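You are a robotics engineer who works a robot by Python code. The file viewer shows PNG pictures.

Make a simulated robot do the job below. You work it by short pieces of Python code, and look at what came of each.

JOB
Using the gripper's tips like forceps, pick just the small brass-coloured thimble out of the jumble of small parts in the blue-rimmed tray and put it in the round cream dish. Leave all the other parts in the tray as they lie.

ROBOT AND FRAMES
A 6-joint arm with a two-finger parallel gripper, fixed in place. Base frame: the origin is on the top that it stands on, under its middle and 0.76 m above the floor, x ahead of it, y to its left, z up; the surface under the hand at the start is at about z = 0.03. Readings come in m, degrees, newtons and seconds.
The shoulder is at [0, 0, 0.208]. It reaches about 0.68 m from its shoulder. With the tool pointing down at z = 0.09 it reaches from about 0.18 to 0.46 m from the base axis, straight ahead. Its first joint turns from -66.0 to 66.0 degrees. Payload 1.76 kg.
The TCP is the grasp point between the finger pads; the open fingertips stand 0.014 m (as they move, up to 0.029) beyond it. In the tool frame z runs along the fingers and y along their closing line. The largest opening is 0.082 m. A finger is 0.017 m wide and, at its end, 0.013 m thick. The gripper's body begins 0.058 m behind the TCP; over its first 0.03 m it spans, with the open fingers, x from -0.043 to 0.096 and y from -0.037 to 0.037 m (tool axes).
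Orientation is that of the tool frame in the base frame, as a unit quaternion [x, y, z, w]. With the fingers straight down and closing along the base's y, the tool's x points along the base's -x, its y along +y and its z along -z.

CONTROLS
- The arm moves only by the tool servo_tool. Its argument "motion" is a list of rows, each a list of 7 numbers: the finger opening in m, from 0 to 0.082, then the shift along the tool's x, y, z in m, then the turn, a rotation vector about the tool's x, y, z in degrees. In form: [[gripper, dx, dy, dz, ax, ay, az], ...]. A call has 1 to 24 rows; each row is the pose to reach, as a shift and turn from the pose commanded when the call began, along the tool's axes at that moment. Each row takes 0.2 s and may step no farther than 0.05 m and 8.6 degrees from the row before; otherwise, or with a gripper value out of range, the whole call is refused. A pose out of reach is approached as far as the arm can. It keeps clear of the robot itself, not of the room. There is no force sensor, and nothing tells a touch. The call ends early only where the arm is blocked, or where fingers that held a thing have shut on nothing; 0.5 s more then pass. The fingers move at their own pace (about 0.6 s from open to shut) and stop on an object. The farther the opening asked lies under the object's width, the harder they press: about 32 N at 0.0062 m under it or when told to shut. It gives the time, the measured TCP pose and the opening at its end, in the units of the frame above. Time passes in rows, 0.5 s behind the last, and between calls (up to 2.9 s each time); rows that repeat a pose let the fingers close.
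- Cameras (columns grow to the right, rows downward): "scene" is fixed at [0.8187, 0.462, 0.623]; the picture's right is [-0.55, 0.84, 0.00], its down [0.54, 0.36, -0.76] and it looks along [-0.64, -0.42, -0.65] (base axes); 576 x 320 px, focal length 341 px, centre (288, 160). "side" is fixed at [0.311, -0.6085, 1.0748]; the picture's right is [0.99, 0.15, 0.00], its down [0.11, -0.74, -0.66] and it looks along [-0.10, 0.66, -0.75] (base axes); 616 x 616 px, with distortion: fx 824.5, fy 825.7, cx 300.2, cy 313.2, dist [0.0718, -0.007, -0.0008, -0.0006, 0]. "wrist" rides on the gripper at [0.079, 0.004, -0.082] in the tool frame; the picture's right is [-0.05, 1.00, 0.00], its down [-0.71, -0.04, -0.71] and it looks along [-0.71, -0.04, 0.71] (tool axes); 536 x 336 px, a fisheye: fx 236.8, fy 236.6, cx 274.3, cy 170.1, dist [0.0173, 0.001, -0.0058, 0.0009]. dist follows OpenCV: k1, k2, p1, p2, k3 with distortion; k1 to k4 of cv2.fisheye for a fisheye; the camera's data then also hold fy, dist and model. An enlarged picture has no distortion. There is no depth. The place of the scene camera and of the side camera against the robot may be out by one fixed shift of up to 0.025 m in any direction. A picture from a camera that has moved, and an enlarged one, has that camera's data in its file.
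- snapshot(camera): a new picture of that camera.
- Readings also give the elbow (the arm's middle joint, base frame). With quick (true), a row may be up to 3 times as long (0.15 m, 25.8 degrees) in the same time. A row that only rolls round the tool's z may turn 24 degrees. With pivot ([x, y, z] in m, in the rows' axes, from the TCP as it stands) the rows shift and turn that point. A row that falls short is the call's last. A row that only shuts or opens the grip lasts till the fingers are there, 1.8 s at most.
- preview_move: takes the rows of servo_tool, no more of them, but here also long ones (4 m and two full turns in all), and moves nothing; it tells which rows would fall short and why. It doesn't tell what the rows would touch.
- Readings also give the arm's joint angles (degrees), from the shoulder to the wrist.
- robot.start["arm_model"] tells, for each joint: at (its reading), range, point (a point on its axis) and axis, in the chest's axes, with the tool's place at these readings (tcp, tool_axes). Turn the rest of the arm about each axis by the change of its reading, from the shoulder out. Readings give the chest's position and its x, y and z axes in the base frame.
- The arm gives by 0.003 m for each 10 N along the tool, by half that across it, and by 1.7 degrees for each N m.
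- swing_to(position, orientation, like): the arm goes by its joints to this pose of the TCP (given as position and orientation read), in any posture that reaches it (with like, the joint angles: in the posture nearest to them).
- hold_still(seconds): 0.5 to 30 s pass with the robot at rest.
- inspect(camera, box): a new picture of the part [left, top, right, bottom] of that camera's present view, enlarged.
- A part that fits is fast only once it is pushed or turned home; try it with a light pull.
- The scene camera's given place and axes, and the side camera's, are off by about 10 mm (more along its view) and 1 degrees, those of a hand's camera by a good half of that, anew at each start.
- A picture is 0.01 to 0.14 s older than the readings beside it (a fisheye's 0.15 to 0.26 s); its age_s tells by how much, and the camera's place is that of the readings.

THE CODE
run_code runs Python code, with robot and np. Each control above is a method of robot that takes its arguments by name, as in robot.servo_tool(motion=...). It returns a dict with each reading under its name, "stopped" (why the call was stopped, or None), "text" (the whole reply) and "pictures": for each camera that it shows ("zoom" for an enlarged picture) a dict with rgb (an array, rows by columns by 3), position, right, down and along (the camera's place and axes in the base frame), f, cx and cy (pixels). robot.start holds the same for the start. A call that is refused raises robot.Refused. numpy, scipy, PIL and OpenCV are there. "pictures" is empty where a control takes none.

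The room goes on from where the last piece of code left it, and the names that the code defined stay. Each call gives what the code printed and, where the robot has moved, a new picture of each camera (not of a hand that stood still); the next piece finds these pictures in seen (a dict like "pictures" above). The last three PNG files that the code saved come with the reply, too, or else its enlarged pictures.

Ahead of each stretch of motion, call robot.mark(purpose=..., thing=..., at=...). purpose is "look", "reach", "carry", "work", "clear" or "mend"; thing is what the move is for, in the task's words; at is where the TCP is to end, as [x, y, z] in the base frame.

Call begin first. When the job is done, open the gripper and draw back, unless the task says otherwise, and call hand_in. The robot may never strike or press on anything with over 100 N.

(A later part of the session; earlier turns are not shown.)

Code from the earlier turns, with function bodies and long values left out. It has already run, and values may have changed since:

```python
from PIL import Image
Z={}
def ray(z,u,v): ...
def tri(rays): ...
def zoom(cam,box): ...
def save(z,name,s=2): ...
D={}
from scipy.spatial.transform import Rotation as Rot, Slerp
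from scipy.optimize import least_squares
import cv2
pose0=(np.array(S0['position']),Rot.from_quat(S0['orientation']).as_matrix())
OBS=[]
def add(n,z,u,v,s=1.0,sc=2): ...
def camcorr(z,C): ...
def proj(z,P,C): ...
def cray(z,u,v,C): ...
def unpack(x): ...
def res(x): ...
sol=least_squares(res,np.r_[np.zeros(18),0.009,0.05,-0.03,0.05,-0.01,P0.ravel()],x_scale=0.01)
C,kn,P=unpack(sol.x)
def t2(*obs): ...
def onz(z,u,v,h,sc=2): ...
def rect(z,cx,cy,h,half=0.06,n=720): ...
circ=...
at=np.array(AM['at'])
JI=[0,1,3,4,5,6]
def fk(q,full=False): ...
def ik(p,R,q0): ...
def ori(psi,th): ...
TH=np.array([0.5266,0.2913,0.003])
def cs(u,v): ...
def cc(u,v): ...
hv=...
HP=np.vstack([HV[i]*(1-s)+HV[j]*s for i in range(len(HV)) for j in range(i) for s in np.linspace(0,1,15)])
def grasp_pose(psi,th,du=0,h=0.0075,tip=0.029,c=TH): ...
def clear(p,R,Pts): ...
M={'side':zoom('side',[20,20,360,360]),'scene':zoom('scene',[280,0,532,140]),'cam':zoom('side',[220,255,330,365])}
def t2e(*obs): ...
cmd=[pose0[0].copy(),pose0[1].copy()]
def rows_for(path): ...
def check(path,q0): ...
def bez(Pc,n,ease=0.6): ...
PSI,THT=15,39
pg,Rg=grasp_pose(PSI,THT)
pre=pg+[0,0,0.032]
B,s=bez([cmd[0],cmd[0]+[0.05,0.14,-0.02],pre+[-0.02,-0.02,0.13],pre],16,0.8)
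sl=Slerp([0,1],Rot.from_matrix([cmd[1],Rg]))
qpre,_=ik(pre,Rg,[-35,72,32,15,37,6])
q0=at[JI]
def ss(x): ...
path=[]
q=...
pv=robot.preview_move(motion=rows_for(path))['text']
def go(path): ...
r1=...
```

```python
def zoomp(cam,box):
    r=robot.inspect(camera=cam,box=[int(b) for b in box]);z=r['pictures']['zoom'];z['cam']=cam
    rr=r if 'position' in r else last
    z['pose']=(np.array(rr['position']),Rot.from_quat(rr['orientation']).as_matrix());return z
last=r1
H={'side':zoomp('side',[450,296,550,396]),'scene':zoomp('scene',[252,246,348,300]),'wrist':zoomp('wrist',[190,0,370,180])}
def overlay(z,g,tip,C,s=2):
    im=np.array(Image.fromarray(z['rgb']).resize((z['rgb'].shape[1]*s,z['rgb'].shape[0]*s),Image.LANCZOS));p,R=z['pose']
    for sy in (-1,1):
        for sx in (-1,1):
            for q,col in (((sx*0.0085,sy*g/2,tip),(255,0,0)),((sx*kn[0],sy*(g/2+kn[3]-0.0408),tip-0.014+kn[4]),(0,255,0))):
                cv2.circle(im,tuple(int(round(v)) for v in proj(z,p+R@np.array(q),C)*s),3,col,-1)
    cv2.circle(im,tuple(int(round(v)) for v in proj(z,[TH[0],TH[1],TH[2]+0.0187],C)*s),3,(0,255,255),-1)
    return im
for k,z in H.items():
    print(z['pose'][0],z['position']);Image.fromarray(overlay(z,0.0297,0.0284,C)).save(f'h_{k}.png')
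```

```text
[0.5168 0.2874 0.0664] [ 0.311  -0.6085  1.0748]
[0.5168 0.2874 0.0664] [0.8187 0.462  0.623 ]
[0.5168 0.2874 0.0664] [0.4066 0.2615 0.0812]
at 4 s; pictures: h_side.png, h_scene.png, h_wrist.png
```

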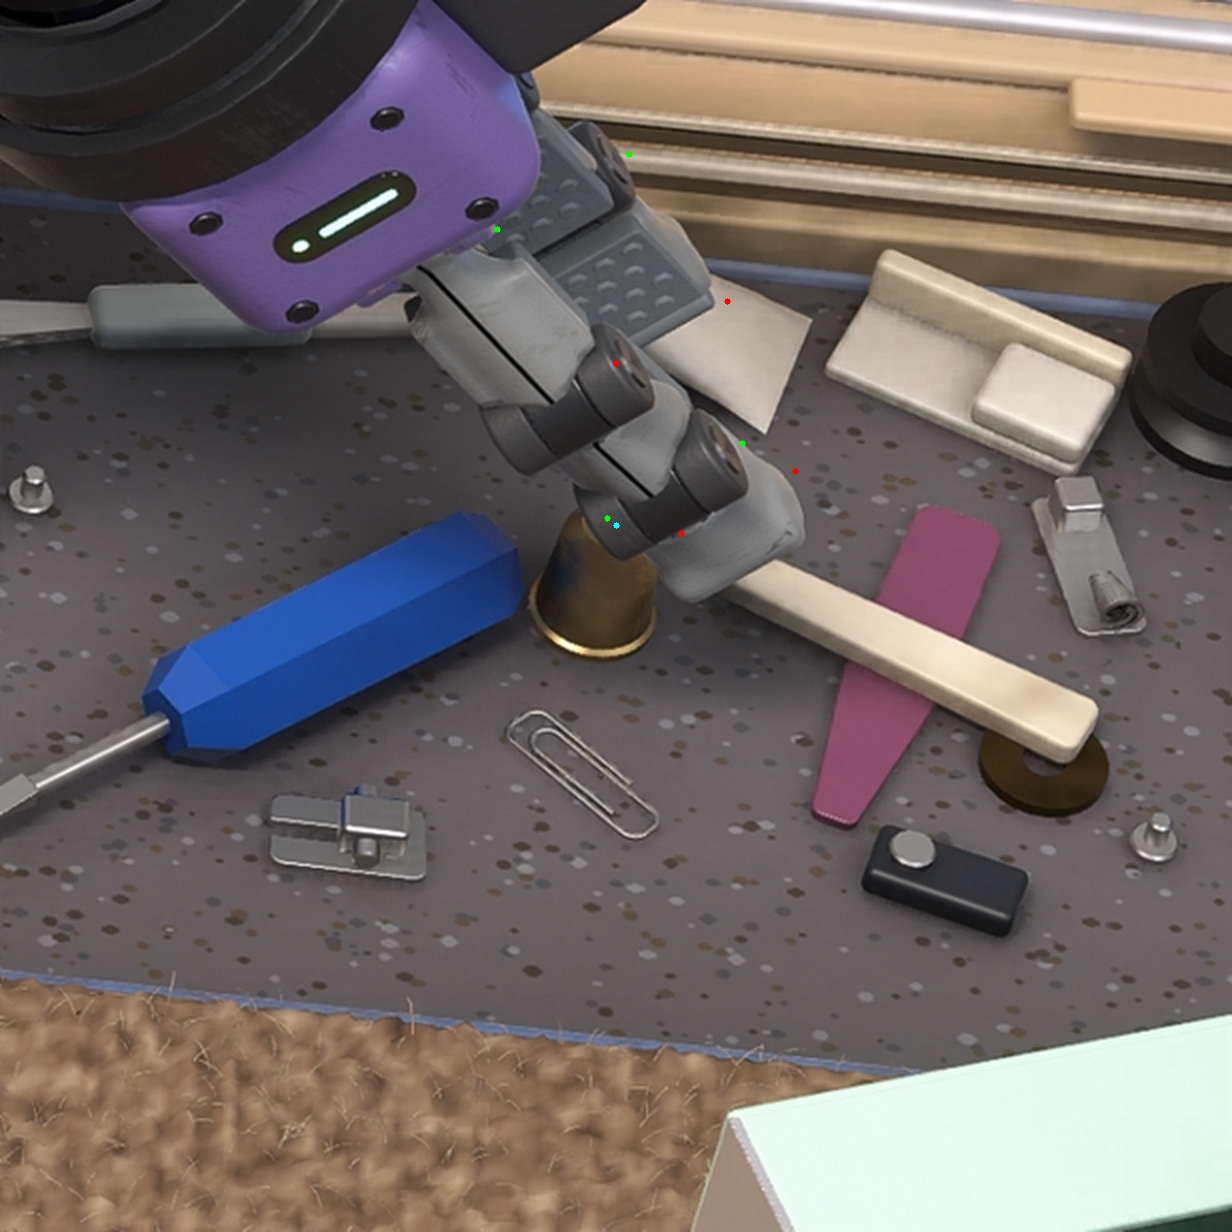

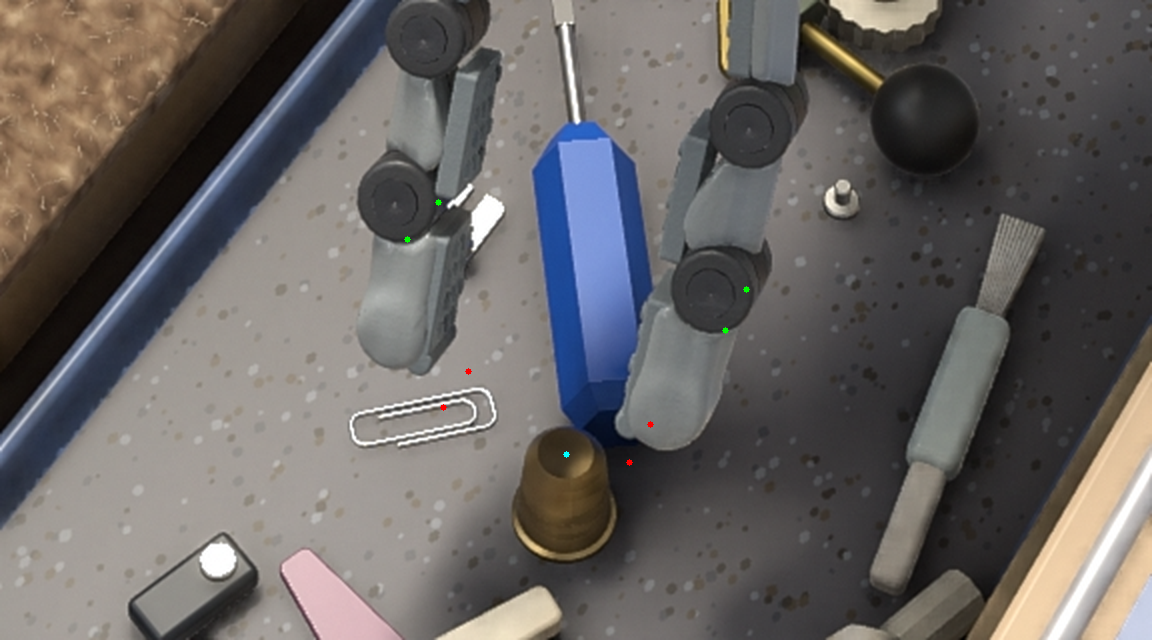

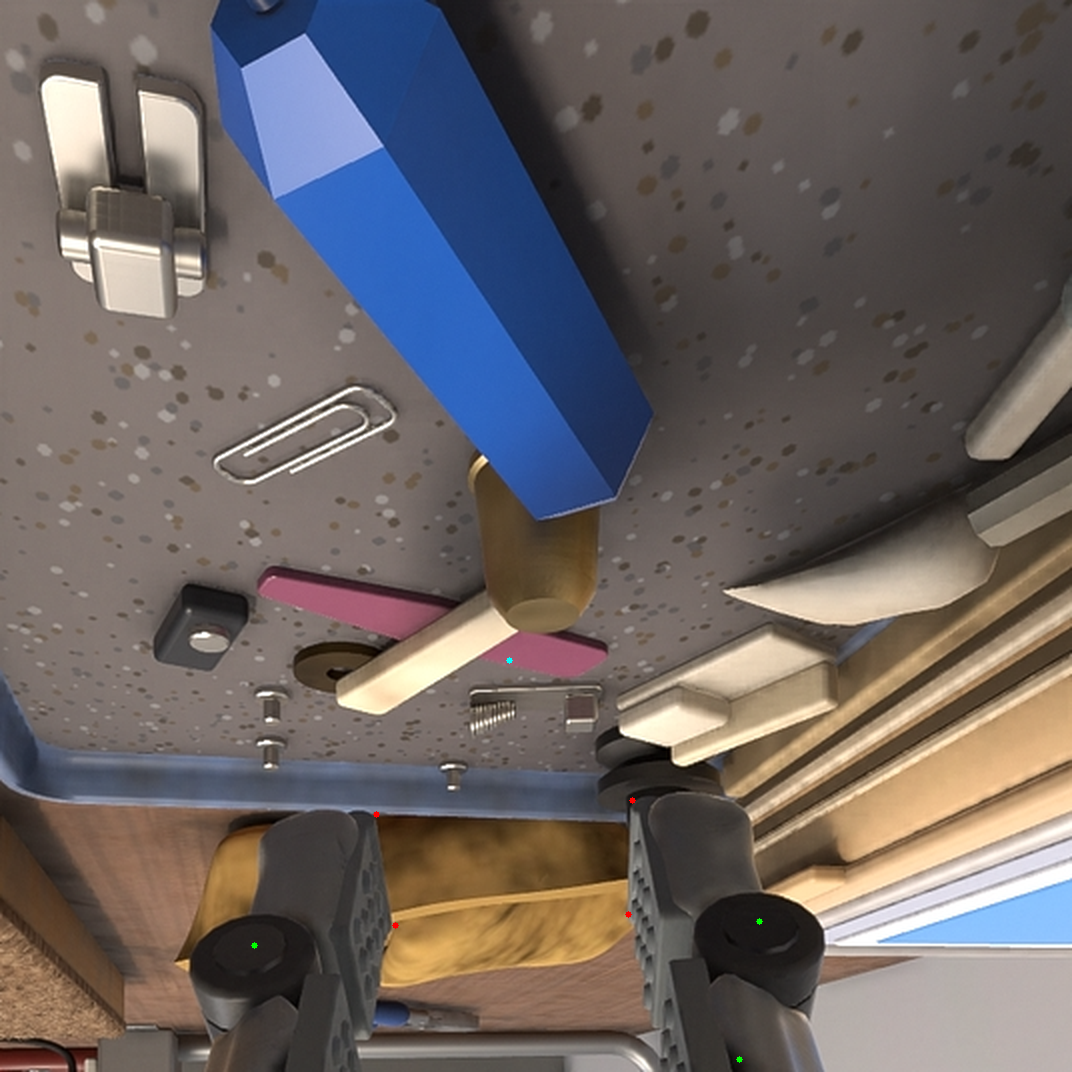

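```python
W=H['wrist']
for n,q in {'thimtop':(542,615),'btn':(209,641),'clip':(305,435),'tube':(724,591),'hv0':(616,497),'hv1':(539,519),'hf0':(383,147),'hf1':(276,199),'screw2':(272,722)}.items(): add(n,W,*q)
for n,a,b in (('hv0',cs(722,141),cc(511,179)),('hv1',cs(806,228),cc(374,192)),('hf0',cs(182,409),(H['scene'],611,138)),('hf1',cs(258,497),(H['scene'],559,140)),('screw2',(Z['side'],1161,821),(Z['scene'],146,598))):
    add(n,*a);add(n,*b)
KN2=[(H['scene'],-1,-1,0,424,37),(H['scene'],-1,-1,1,393,202),(H['scene'],-1,1,0,750,126),(H['scene'],-1,1,1,711,291),
     (W,1,-1,1,250,945),(W,1,1,1,762,921),(H['side'],-1,-1,1,727,451),(H['side'],-1,-1,0,634,366),(H['side'],-1,1,1,614,163)]
for z in H.values(): z['pid']='p1'
def hand(z,C):
    p,R=z['pose']
    if z.get('pid') in C:
        e=C[z['pid']];return p+e[:3],Rot.from_rotvec(e[3:]).as_matrix()@R
    return p,R
def camcorr(z,C):
    R=np.stack([z['right'],z['down'],z['along']],1); o=np.array(z['position']); c=C[z['cam']]
    if z['cam']=='wrist':
        p0,R0=z['pose'];p1,R1=hand(z,C)
        return p1+R1@(R0.T@(o-p0)+c[:3]), R1@Rot.from_rotvec(c[3:]).as_matrix()@R0.T@R
    return o+c[:3], Rot.from_rotvec(c[3:]).as_matrix()@R
names=sorted({o[0] for o in OBS})
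P0=np.array([tri([cray(o[1],o[2],o[3],C) for o in OBS if o[0]==n])[0] for n in names])
def unpack(x):
    return {'side':x[0:6],'scene':x[6:12],'wrist':x[12:18],'p1':x[25:31]},x[18:25],x[31:].reshape(-1,3)
def res2(x,sp=0.002):
    C,k,P=unpack(x);r=list(res(x))
    for z,sx,sy,i,u,v in KN2:
        p,R=hand(z,C);r+=list((proj(z,p+R@np.array([sx*k[0],sy*(k[1+2*i]+k[5]),k[2+2*i]+k[6]]),C)-(u/2,v/2))/1.0)
    r+=list(C['p1'][:3]/sp)+list(C['p1'][3:]/np.radians(0.3))
    return np.array(r)
C1=C
sol2=least_squares(res2,np.r_[sol.x[:23],-0.026,0.0144,np.zeros(6),P0.ravel()],x_scale=0.01)
C,kn,P=unpack(sol2.x)
print('cost',sol2.cost,len(sol2.fun),np.abs(sol2.fun).max())
for c in C: print(c,C[c][:3],np.degrees(C[c][3:]))
print(kn)
PP=dict(zip(names,P))
for n in ('thimtop','clip','tube','hv0','hv1','matc','t1','yhole','b1'): print(n,PP[n],'in hand readings',PP[n]-C['p1'][:3])
TH=PP['thimtop']-[0,0,0.0187]
def overlay(z,g,tip,C,s=2):
    im=np.array(Image.fromarray(z['rgb']).resize((z['rgb'].shape[1]*s,z['rgb'].shape[0]*s),Image.LANCZOS));p,R=hand(z,C)
    for sy in (-1,1):
        for sx in (-1,1):
            for q,col in (((sx*0.0085,sy*g/2,tip),(255,0,0)),((sx*kn[0],sy*(g/2+kn[3]-0.0408),tip-0.014+kn[4]),(0,255,0))):
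                cv2.circle(im,tuple(int(round(v)) for v in proj(z,p+R@np.array(q),C)*s),3,col,-1)
    cv2.circle(im,tuple(int(round(v)) for v in proj(z,[TH[0],TH[1],TH[2]+0.0187],C)*s),3,(0,255,255),-1)
    return im
for k,z in H.items(): Image.fromarray(overlay(z,0.0297,0.014+kn[6],C)).save(f'h_{k}.png')
```

```text
cost 54.649940501423984 228 2.7841209059863936
side [ 0.0115 -0.0084 -0.0046] [-0.0664  0.1809 -0.5835]
scene [ 0.0097  0.0037 -0.0067] [-0.3878  0.4662 -0.2067]
wrist [ 0.0014 -0.0005  0.0027] [-0.1468  0.1625  0.3441]
p1 [-0.0021 -0.0027  0.0027] [-0.3961 -0.5422 -0.0056]
[ 0.0088  0.0514 -0.0365  0.0509 -0.0107 -0.0254  0.0152]
thimtop [0.5257 0.2928 0.0193] in hand readings [0.5279 0.2955 0.0166]
clip [0.5241 0.2649 0.001 ] in hand readings [ 0.5262  0.2676 -0.0017]
tube [0.5504 0.3282 0.0009] in hand readings [ 0.5525  0.3309 -0.0018]
hv0 [0.5059 0.2955 0.0161] in hand readings [0.508  0.2982 0.0134]
hv1 [0.5114 0.2887 0.016 ] in hand readings [0.5135 0.2914 0.0133]
matc [0.28   0.2005 0.0249] in hand readings [0.2821 0.2032 0.0222]
t1 [ 0.1242 -0.0291 -0.0002] in hand readings [ 0.1263 -0.0264 -0.0028]
yhole [0.1533 0.2605 0.0319] in hand readings [0.1554 0.2632 0.0293]
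b1 [ 0.3153 -0.1048  0.0307] in hand readings [ 0.3174 -0.1021  0.028 ]
at 4 s; pictures: h_side.png, h_scene.png, h_wrist.png
```

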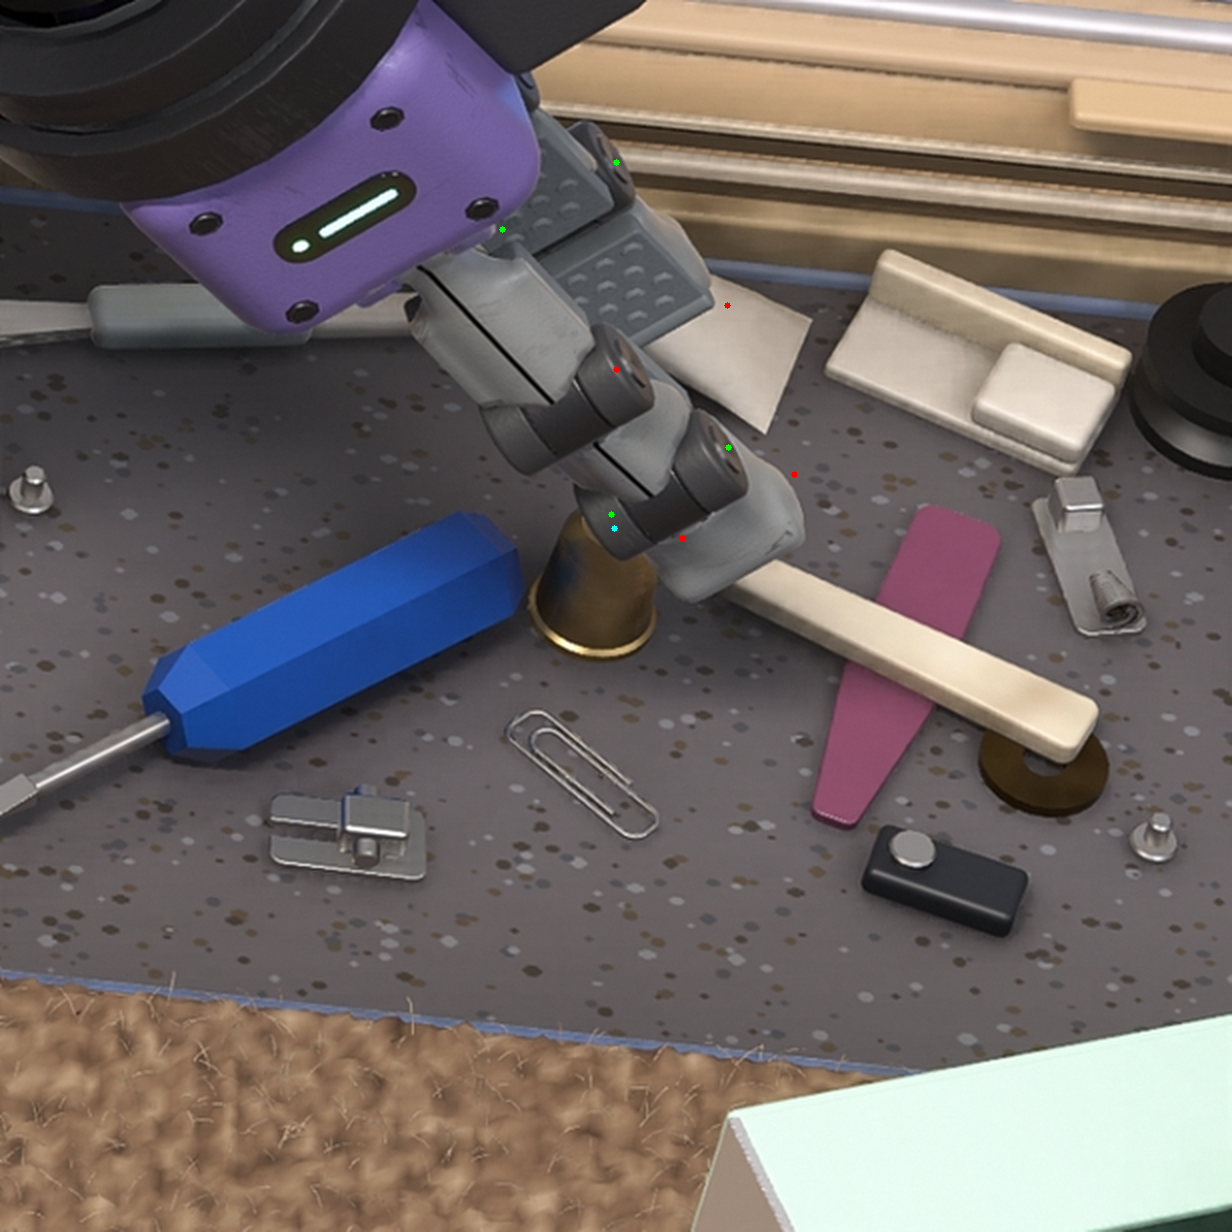

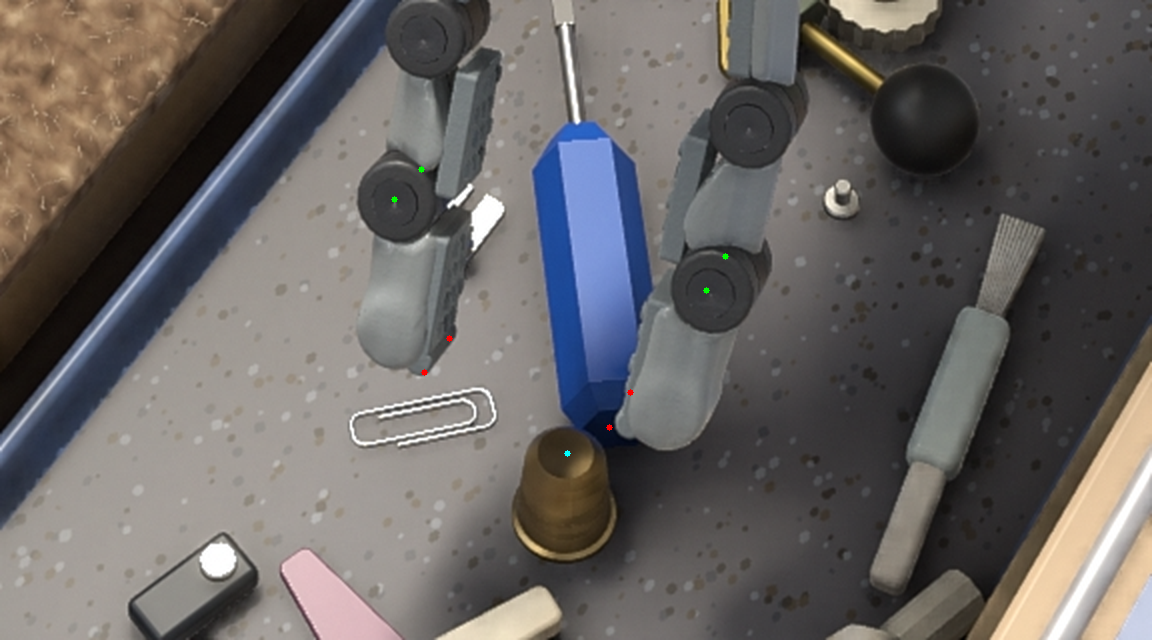

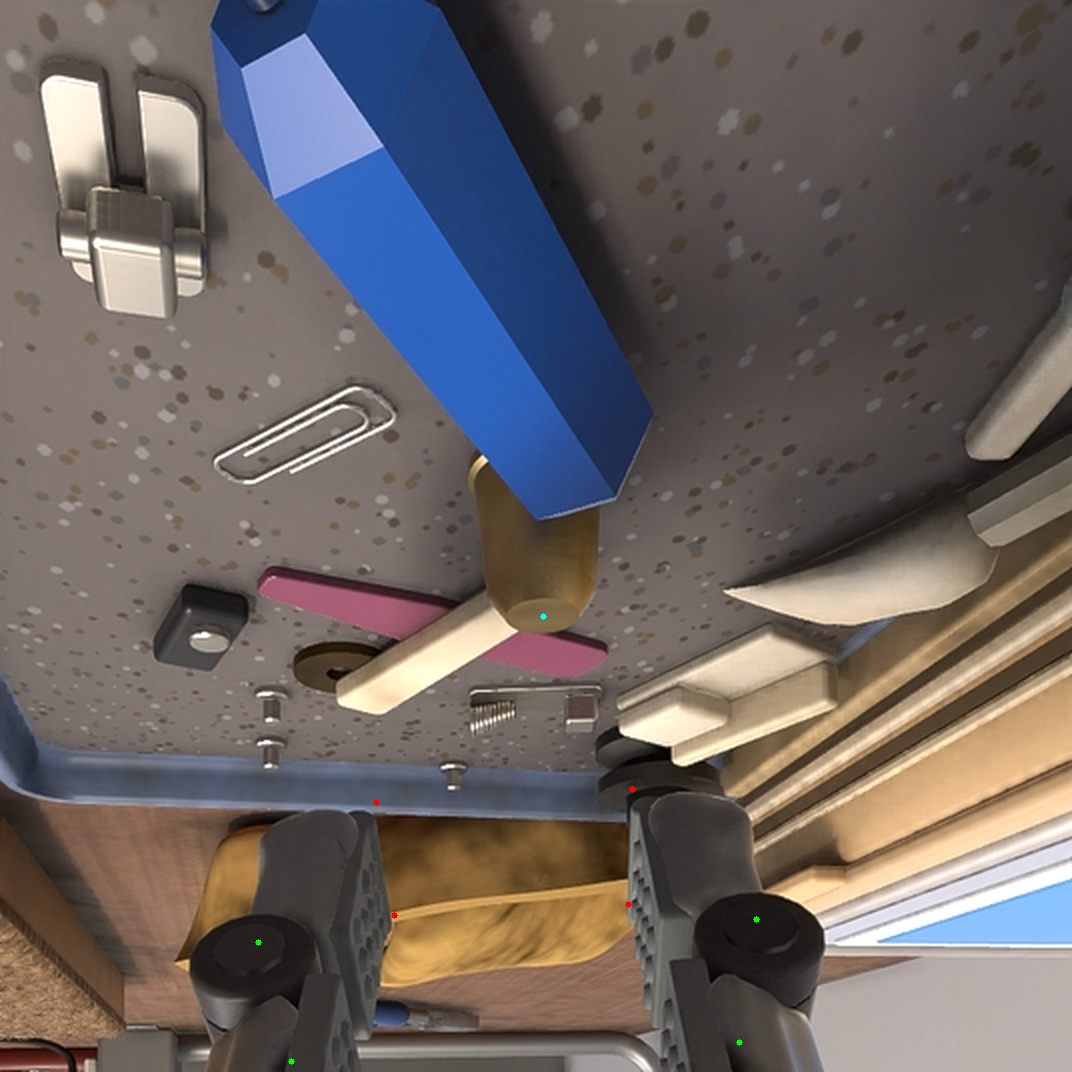

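```python
ph,Rh=hand(W,C)
uu=np.array([np.cos(np.radians(PSI)),np.sin(np.radians(PSI)),0]);vv=np.array([-uu[1],uu[0],0])
shift=TH-0.001*uu+[0,0,0.004]-(ph+Rh@[0.0085,0,0.029])
HP2=HP+(PP['hv1']-hv[1])
print(shift,'clear',clear(ph+shift,Rh,HP2))
tgt=cmd[0]+shift;p0=cmd[0].copy()
path=[(0.030,p0+shift*[a,a,b],Rg) for a,b in ((0.5,0.2),(1,0.5),(1,0.78),(1,0.94),(1,1))]
check(path,qpre)
robot.mark(purpose='reach',thing='small brass-coloured thimble',at=[float(v) for v in tgt])
last=r2=go(path)
J={'side':zoomp('side',[450,296,550,396]),'scene':zoomp('scene',[252,260,348,314]),'wrist':zoomp('wrist',[215,70,335,190])}
for k,z in J.items():
    z['pid']='p1';Image.fromarray(overlay(z,0.0297,0.014+kn[6],C)).save(f'j_{k}.png')
```

```text
[-0.0015  0.0051 -0.0367] clear 0.003442701356691636
0.03 [0.5146 0.2908 0.06  ] step 0.0078 0.0 [-35.  73.  32.  15.  37.   6.] 0.0 cam [0.399 0.264 0.067]
0.03 [0.5139 0.2933 0.049 ] step 0.0113 0.0 [-35.  75.  30.  16.  36.   7.] 0.0 cam [0.398 0.266 0.056]
0.03 [0.5139 0.2933 0.0387] step 0.0103 0.0 [-35.  77.  30.  15.  35.   7.] 0.0 cam [0.398 0.266 0.046]
0.03 [0.5139 0.2933 0.0329] step 0.0059 0.0 [-35.  77.  30.  15.  35.   7.] 0.0 cam [0.398 0.266 0.04 ]
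0.03 [0.5139 0.2933 0.0307] step 0.0022 0.0 [-35.  78.  30.  15.  34.   7.] 0.0 cam [0.398 0.266 0.037]
t: 4.9
position: [0.515, 0.2918, 0.0304]
orientation: [-0.125, 0.934, 0.042, 0.332]
grip_width: 0.0297
joint angles: [-35.0, 77.9, 0.0, 29.6, 15.1, 34.1, 6.8]
elbow: [0.1881, 0.1335, 0.2297]
joints allow a turn about the tool's z of: [160.0, -180.0]
chest position: [-0.0002, -0.0, 0.2072]
chest axes: [[1.0, 0.0, 0.0], [0.0, 1.0, 0.0], [0.0, 0.0, 1.0]] None
err [ 0.0011 -0.0015 -0.0003] [-0.2249 -0.1662  0.1533]
at 5 s; pictures: scene, wrist, side, j_side.png, j_scene.png, j_wrist.png
```

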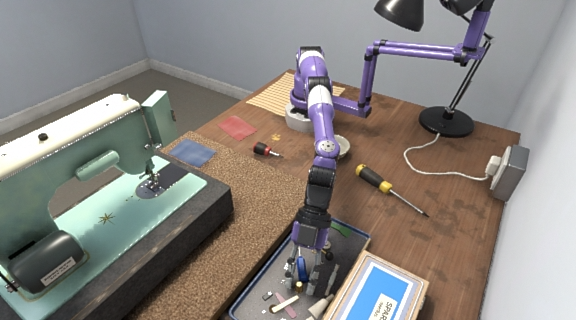

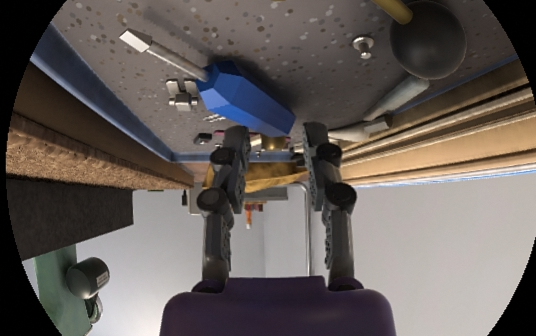

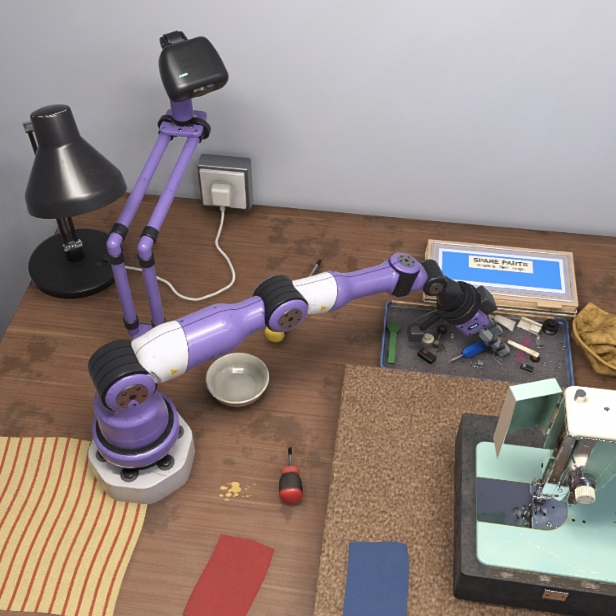

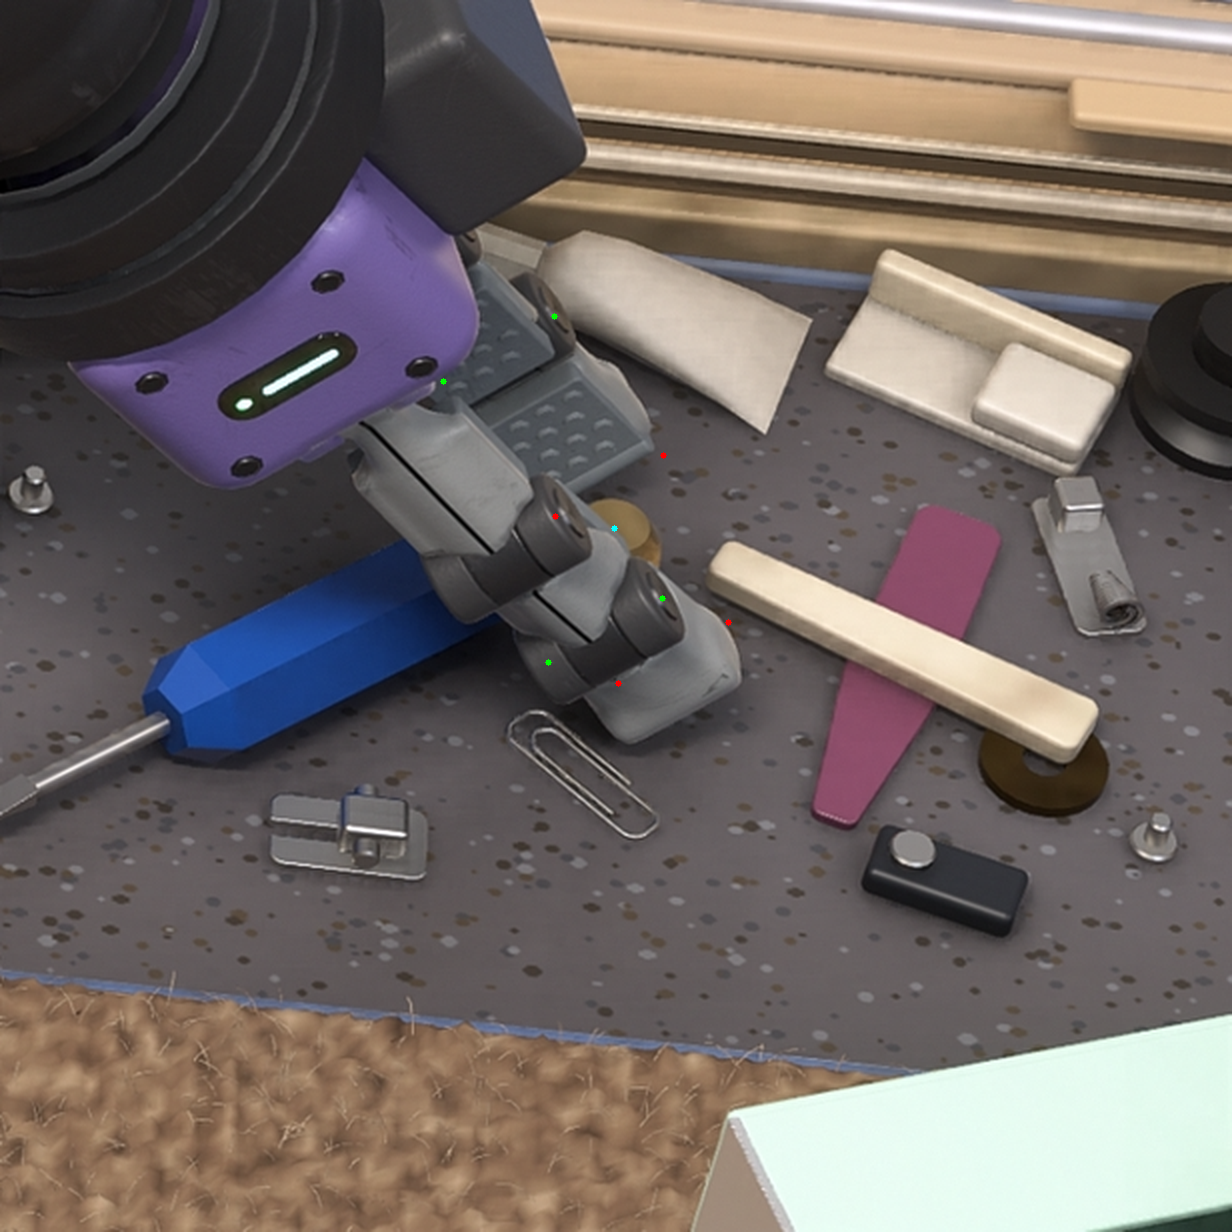

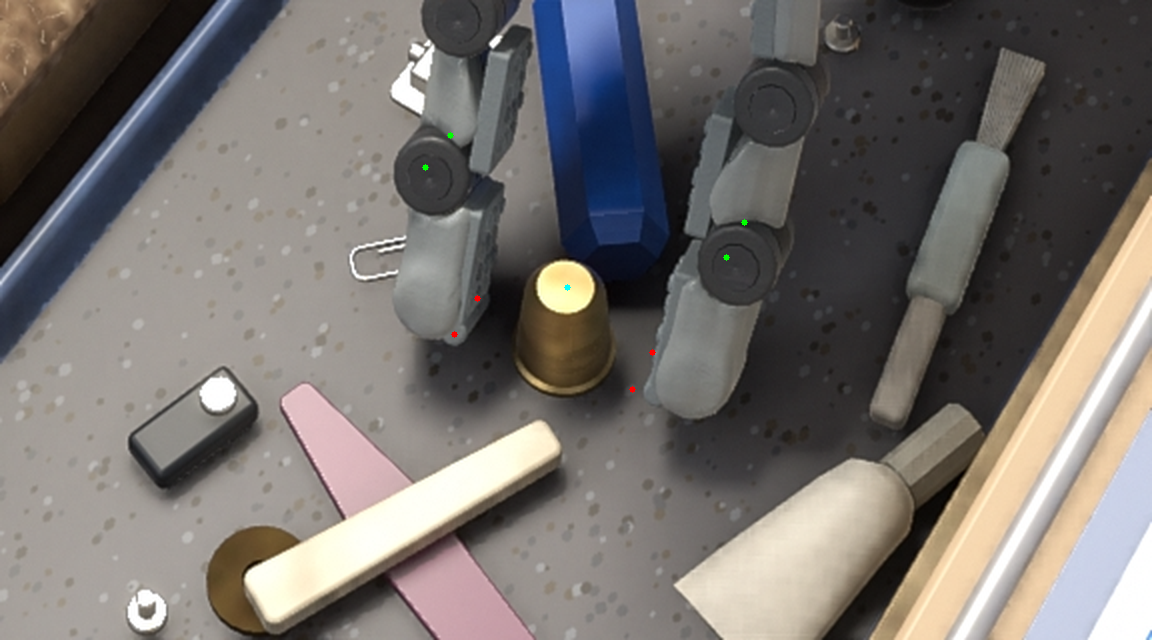

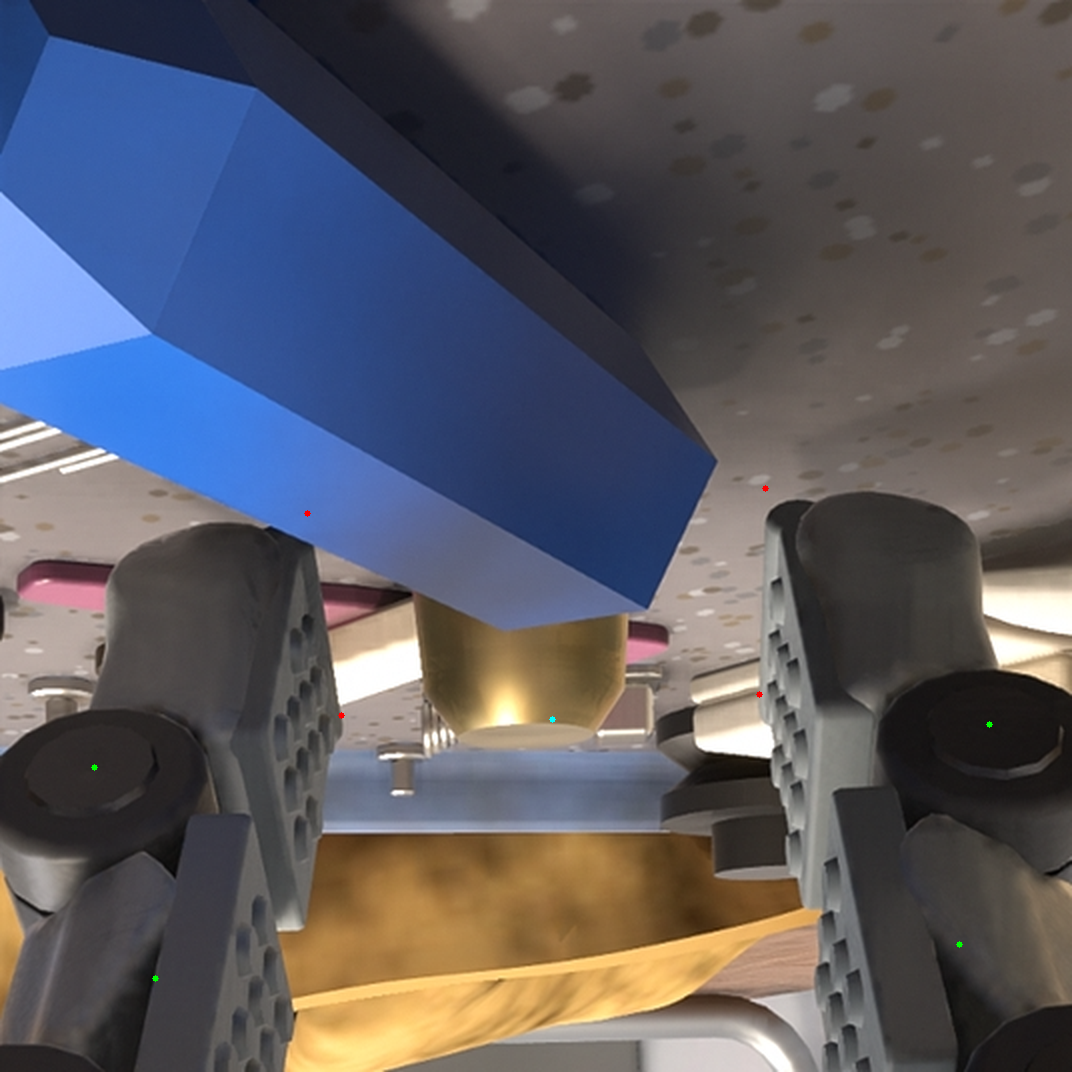

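```python
def fit_hand(pid,pics,kobs,pobs,dy,dz):
    for z in pics.values(): z['pid']=pid
    def f(e):
        CC=dict(C);CC[pid]=e;r=[]
        for z,sx,sy,i,u,v in kobs:
            p,R=hand(z,CC);r+=list(proj(z,p+R@np.array([sx*kn[0],sy*(kn[1+2*i]+dy),kn[2+2*i]+dz]),CC)-(u/2,v/2))
        for z,Pw,u,v in pobs: r+=list((proj(z,Pw,CC)-(u/2,v/2))/1.5)
        return np.r_[r,(e[3:]-C['p1'][3:])/np.radians(0.3)]
    s=least_squares(f,C['p1'],x_scale=0.01);C[pid]=s.x;print(pid,s.x[:3],np.degrees(s.x[3:]),np.abs(s.fun).max())
    return hand(list(pics.values())[0],C)
ph2,Rh2=fit_hand('p2',J,[(J['scene'],-1,-1,1,430,175),(J['scene'],-1,1,1,738,265),(J['scene'],-1,1,0,774,106),(J['scene'],-1,-1,0,459,17),(J['side'],-1,-1,1,664,599),(J['side'],-1,-1,0,572,516),(J['side'],-1,1,1,553,314)],
  [(J['wrist'],PP['thimtop'],525,735),(J['wrist'],PP['hv0'],643,607),(J['wrist'],PP['hv1'],508,630),(J['wrist'],PP['hf0'],152,333)],kn[5],kn[6])
d=TH-(ph2+Rh2@[0.0085,0,0.029]);print('thimble base from low corner: u,v,z',d@uu,d@vv,d[2])
sh=vv*(d@vv);cl=clear(ph2+sh,Rh2,HP2);print('clear',cl)
if cl>0.002 and abs(d@vv)<0.003:
    p=cmd[0]+sh
    robot.mark(purpose='reach',thing='small brass-coloured thimble',at=[float(v) for v in p])
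    last=r3=go([(0.020,p,Rg),(0.010,p,Rg)])
    K={'side':zoomp('side',[450,296,550,396]),'scene':zoomp('scene',[252,260,348,314]),'wrist':zoomp('wrist',[215,70,335,190])}
    for k,z in K.items(): save(z,f'k_{k}.png')
    print(robot.snapshot(camera='wrist')['text'])
```

```text
p2 [-0.0021 -0.0011  0.0018] [-0.0777 -0.0535  0.1558] 3.0859810210099567
thimble base from low corner: u,v,z 0.001215926642842032 -0.0011130618601239372 -0.003754870742808742
clear 0.003219440647767637
t: 5.8
position: [0.5154, 0.291, 0.0292]
orientation: [-0.125, 0.934, 0.042, 0.332]
grip_width: 0.0161
joint angles: [-34.9, 78.0, 0.0, 29.5, 15.0, 34.0, 6.8]
elbow: [0.1881, 0.1335, 0.2297]
joints allow a turn about the tool's z of: [160.0, -180.0]
chest position: [-0.0002, -0.0, 0.2072]
chest axes: [[1.0, 0.0, 0.0], [0.0, 1.0, 0.0], [0.0, 0.0, 1.0]] None
err [ 0.0012 -0.0013 -0.0015] [-0.2249 -0.1662  0.1533]
taken
at 6 s; pictures: scene, wrist, side, k_side.png, k_scene.png, k_wrist.png
```

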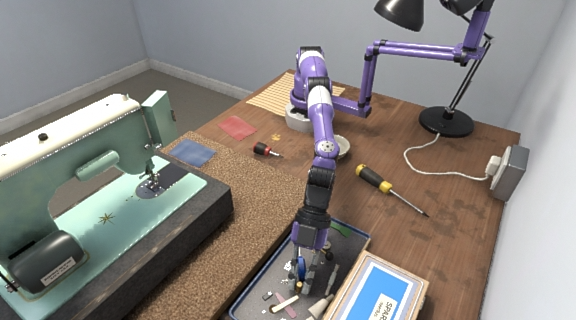

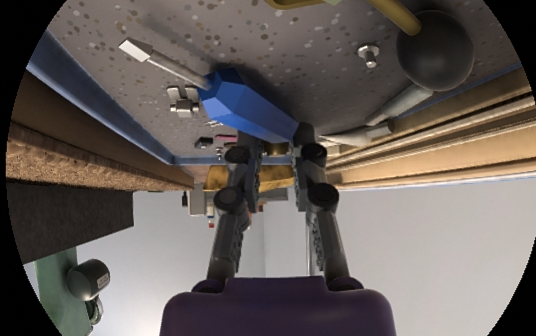

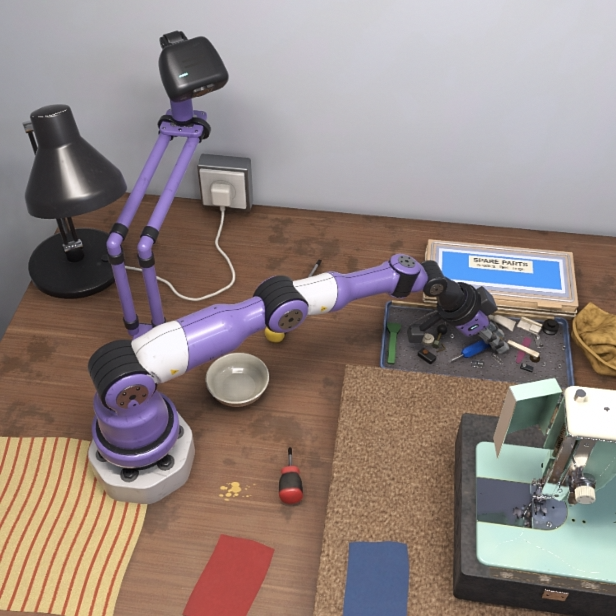

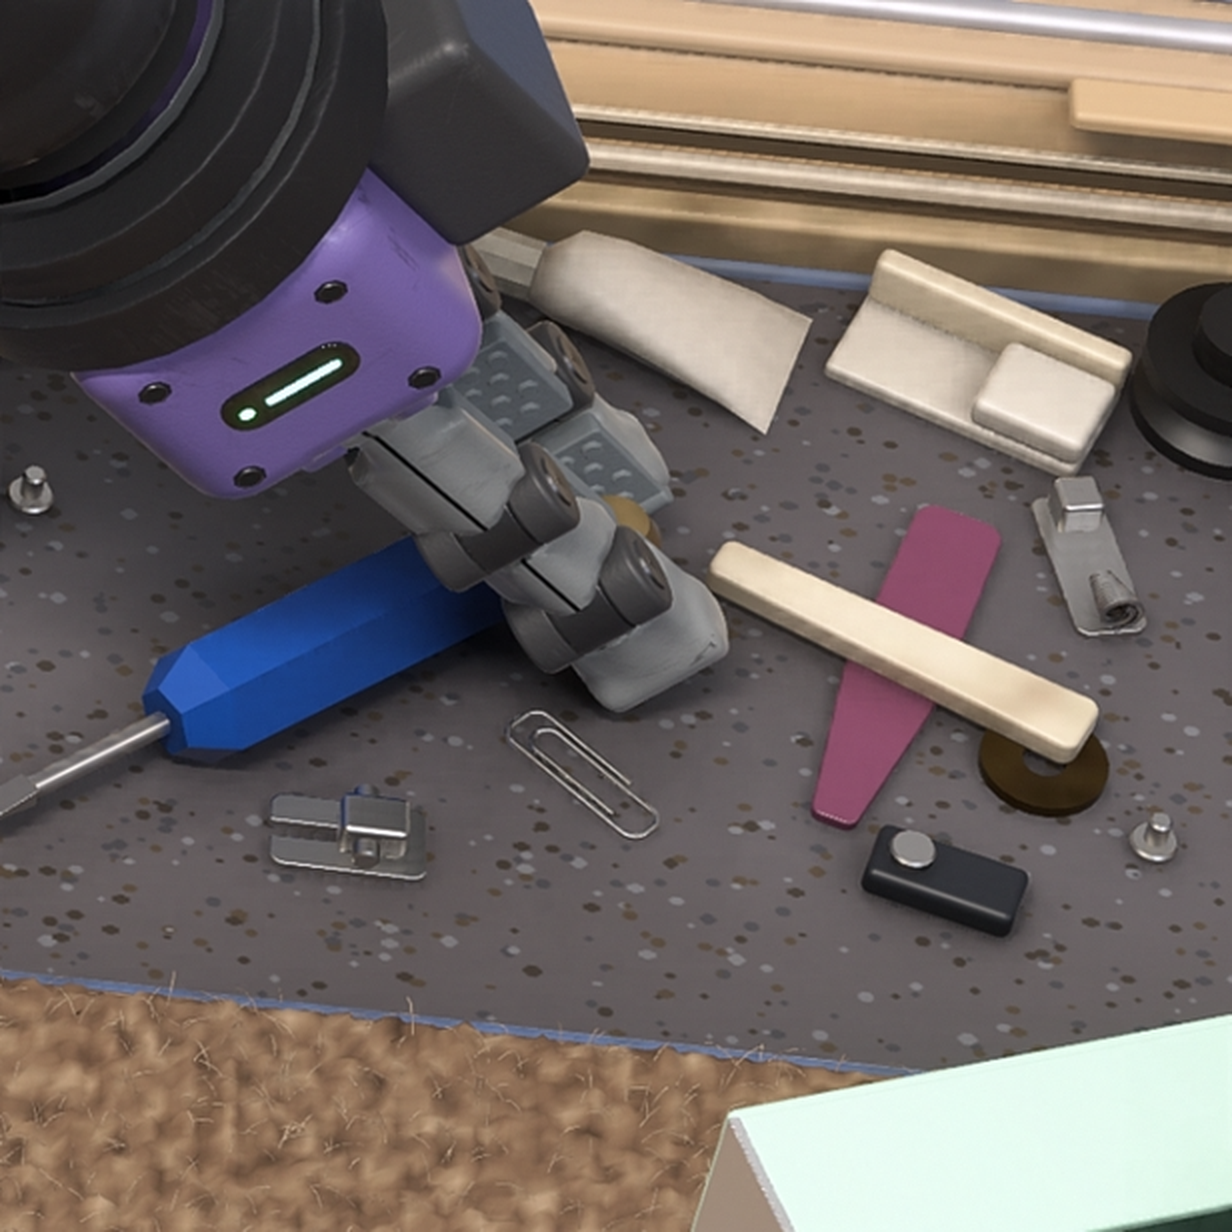

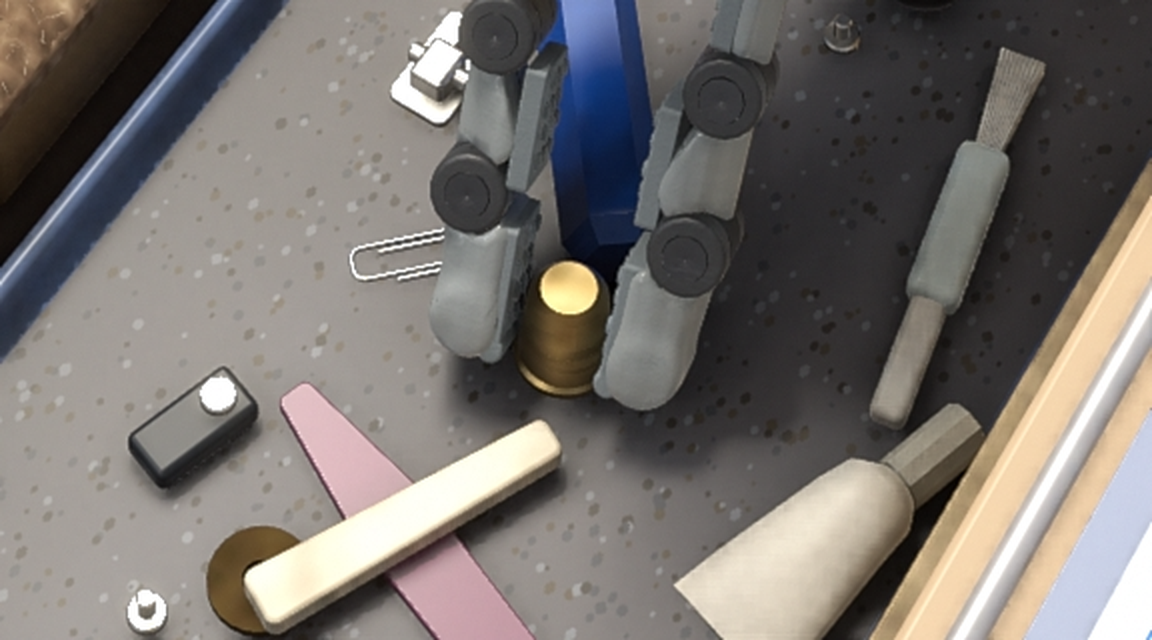

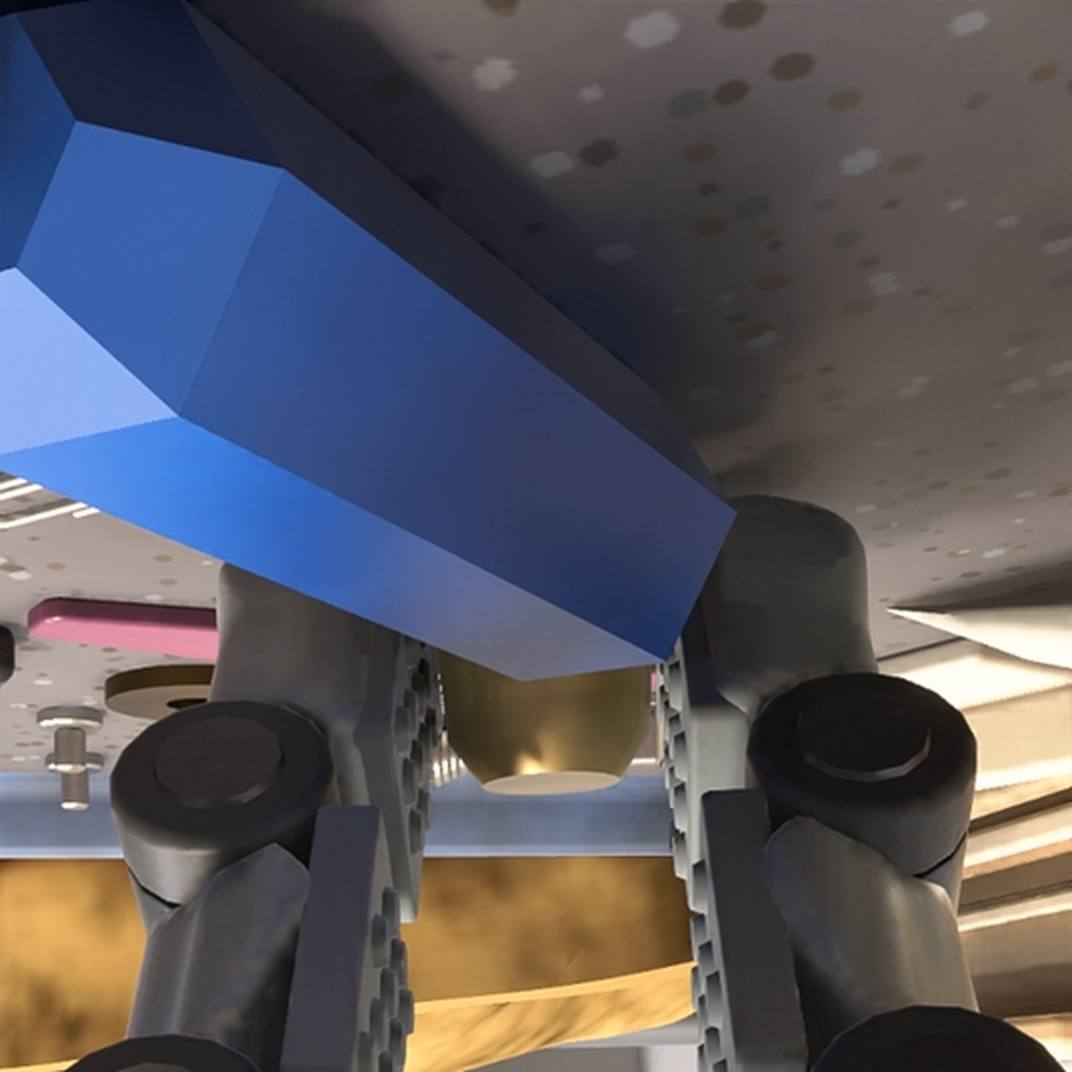

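```python
ph3,Rh3=fit_hand('p3',K,[(K['scene'],-1,-1,1,467,192),(K['scene'],-1,1,1,687,256),(K['scene'],-1,1,0,723,98),(K['scene'],-1,-1,0,497,33),(K['side'],-1,-1,1,651,571),(K['side'],-1,-1,0,559,484),(K['side'],-1,1,1,574,362)],
  [(K['wrist'],PP['hv0'],667,657),(K['wrist'],PP['hv1'],529,681),(K['wrist'],PP['hf0'],179,415)],kn[5]-0.0068,kn[6])
thim_t=Rh3.T@(TH-ph3);print('thimble base in tool',thim_t,'world offs',TH-ph3)
for h in (0.030,0.032):
    A=np.array([onz(D['side'],u,v,h) for u,v in ((143,440),(499,428),(325,296),(320,582))]);Bq=np.array([onz(D['scene'],u,v,h) for u,v in ((508,217),(736,232),(615,154),(628,293))])
    print(h,circ(A),circ(Bq))
DF=t2((D['side'],328,490),(D['scene'],618,266));print('dish floor',DF)
PSD=140;Rd=ori(PSD,THT)
above=DF-Rd@thim_t+[0,0,0.028]
p0=cmd[0].copy()
Bz,s=bez([p0+[0,0,0.022],p0+[0,0,0.125],above+[0.0,0.0,0.10],above],21,0.7)
path=[(0.010,p0+[0,0,0.008],Rg),(0.010,p0+[0,0,0.022],Rg)]
u=np.clip(np.arange(1,22)/19,0,1);w=0.5*u+0.5*ss(u)
path+=[(0.010,b,ori(PSI+(PSD-PSI)*a,THT)) for b,a in zip(Bz,w)]
check(path,[-35,78,30,15,34,7])
print(robot.preview_move(motion=rows_for(path+[(0.010,above-[0,0,0.03],Rd)]))['text'])
```

```text
p3 [-0.0021 -0.0017 -0.0005] [-1.0911 -1.6288  0.4711] 6.274047509557174
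thimble base in tool [0.0084 0.0009 0.0298] world offs [ 0.0124  0.0035 -0.0281]
0.03 [0.1138 0.1485 0.0502] [0.1118 0.1471 0.0508]
0.032 [0.1142 0.147  0.0501] [0.1143 0.1482 0.0506]
dish floor [0.114  0.1481 0.0057]
0.01 [0.5142 0.2923 0.0387] step 0.008 0.0 [-35.  76.  31.  15.  35.   7.] 0.0 cam [0.398 0.265 0.045]
0.01 [0.5142 0.2923 0.0527] step 0.014 0.0 [-35.  74.  31.  16.  36.   6.] 0.0 cam [0.398 0.265 0.059]
0.01 [0.5131 0.2919 0.0616] step 0.009 3.8 [-34.  71.  36.  11.  35.   5.] 0.0 cam [0.399 0.257 0.068]
0.01 [0.5083 0.29   0.0735] step 0.0131 4.7 [-32.  65.  43.   6.  33.   3.] 0.0 cam [0.398 0.246 0.08 ]
0.01 [0.498  0.286  0.0861] step 0.0167 5.5 [-30.  59.  52.   1.  30.   0.] 0.0 cam [0.392 0.232 0.093]
0.01 [0.4828 0.2801 0.0976] step 0.02 6.3 [-28.  53.  61.  -5.  27.  -3.] 0.0 cam [0.384 0.215 0.104]
0.01 [0.4636 0.2727 0.1075] step 0.0228 6.9 [-26.  47.  69. -11.  25.  -8.] 0.0 cam [0.373 0.196 0.114]
0.01 [0.4414 0.264  0.1157] step 0.0252 7.3 [-23.  42.  77. -18.  24. -14.] 0.0 cam [0.361 0.176 0.122]
0.01 [0.4168 0.2545 0.1223] step 0.0271 7.7 [-20.  37.  84. -25.  24. -20.] 0.0 cam [0.349 0.157 0.129]
0.01 [0.3905 0.2443 0.1273] step 0.0287 8.0 [-17.  33.  89. -31.  26. -26.] 0.0 cam [0.337 0.138 0.134]
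0.01 [0.363  0.2336 0.1309] step 0.0297 8.2 [-14.  30.  95. -37.  27. -33.] 0.0 cam [0.325 0.121 0.138]
0.01 [0.3347 0.2227 0.133 ] step 0.0304 8.2 [-12.  27.  99. -43.  30. -40.] 0.0 cam [0.313 0.106 0.14 ]
0.01 [0.3062 0.2116 0.1336] step 0.0306 8.2 [ -9.  24. 103. -48.  33. -46.] 0.0 cam [0.302 0.093 0.14 ]
0.01 [0.2779 0.2006 0.1328] step 0.0304 8.0 [ -7.  22. 108. -52.  37. -53.] 0.0 cam [0.29  0.082 0.14 ]
0.01 [0.2502 0.1899 0.1305] step 0.0297 7.7 [ -6.  20. 112. -55.  40. -60.] 0.0 cam [0.278 0.074 0.137]
0.01 [0.2237 0.1796 0.1268] step 0.0287 7.3 [ -5.  18. 116. -56.  44. -67.] 0.0 cam [0.266 0.069 0.134]
0.01 [0.1989 0.17   0.1214] step 0.0271 6.9 [ -5.  17. 120. -56.  47. -74.] 0.0 cam [0.254 0.065 0.128]
0.01 [0.1763 0.1612 0.1143] step 0.0252 6.3 [ -5.  16. 124. -55.  49. -81.] 0.0 cam [0.243 0.063 0.121]
0.01 [0.1567 0.1536 0.1055] step 0.0228 5.5 [ -5.  15. 128. -52.  50. -88.] 0.0 cam [0.232 0.062 0.112]
0.01 [0.1409 0.1475 0.0949] step 0.02 4.7 [ -6.  15. 131. -49.  51. -96.] 0.0 cam [0.224 0.062 0.102]
0.01 [0.1302 0.1433 0.0828] step 0.0167 3.8 [  -7.   16.  133.  -46.   50. -102.] 0.0 cam [0.219 0.064 0.09 ]
0.01 [0.125  0.1413 0.071 ] step 0.013 0.0 [  -7.   18.  135.  -43.   48. -105.] 0.0 cam [0.213 0.062 0.078]
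0.01 [0.1239 0.1409 0.0621] step 0.009 0.0 [  -7.   19.  135.  -42.   46. -107.] 0.0 cam [0.212 0.062 0.069]
every row is in reach
at 6 s; pictures: scene, wrist, side
```

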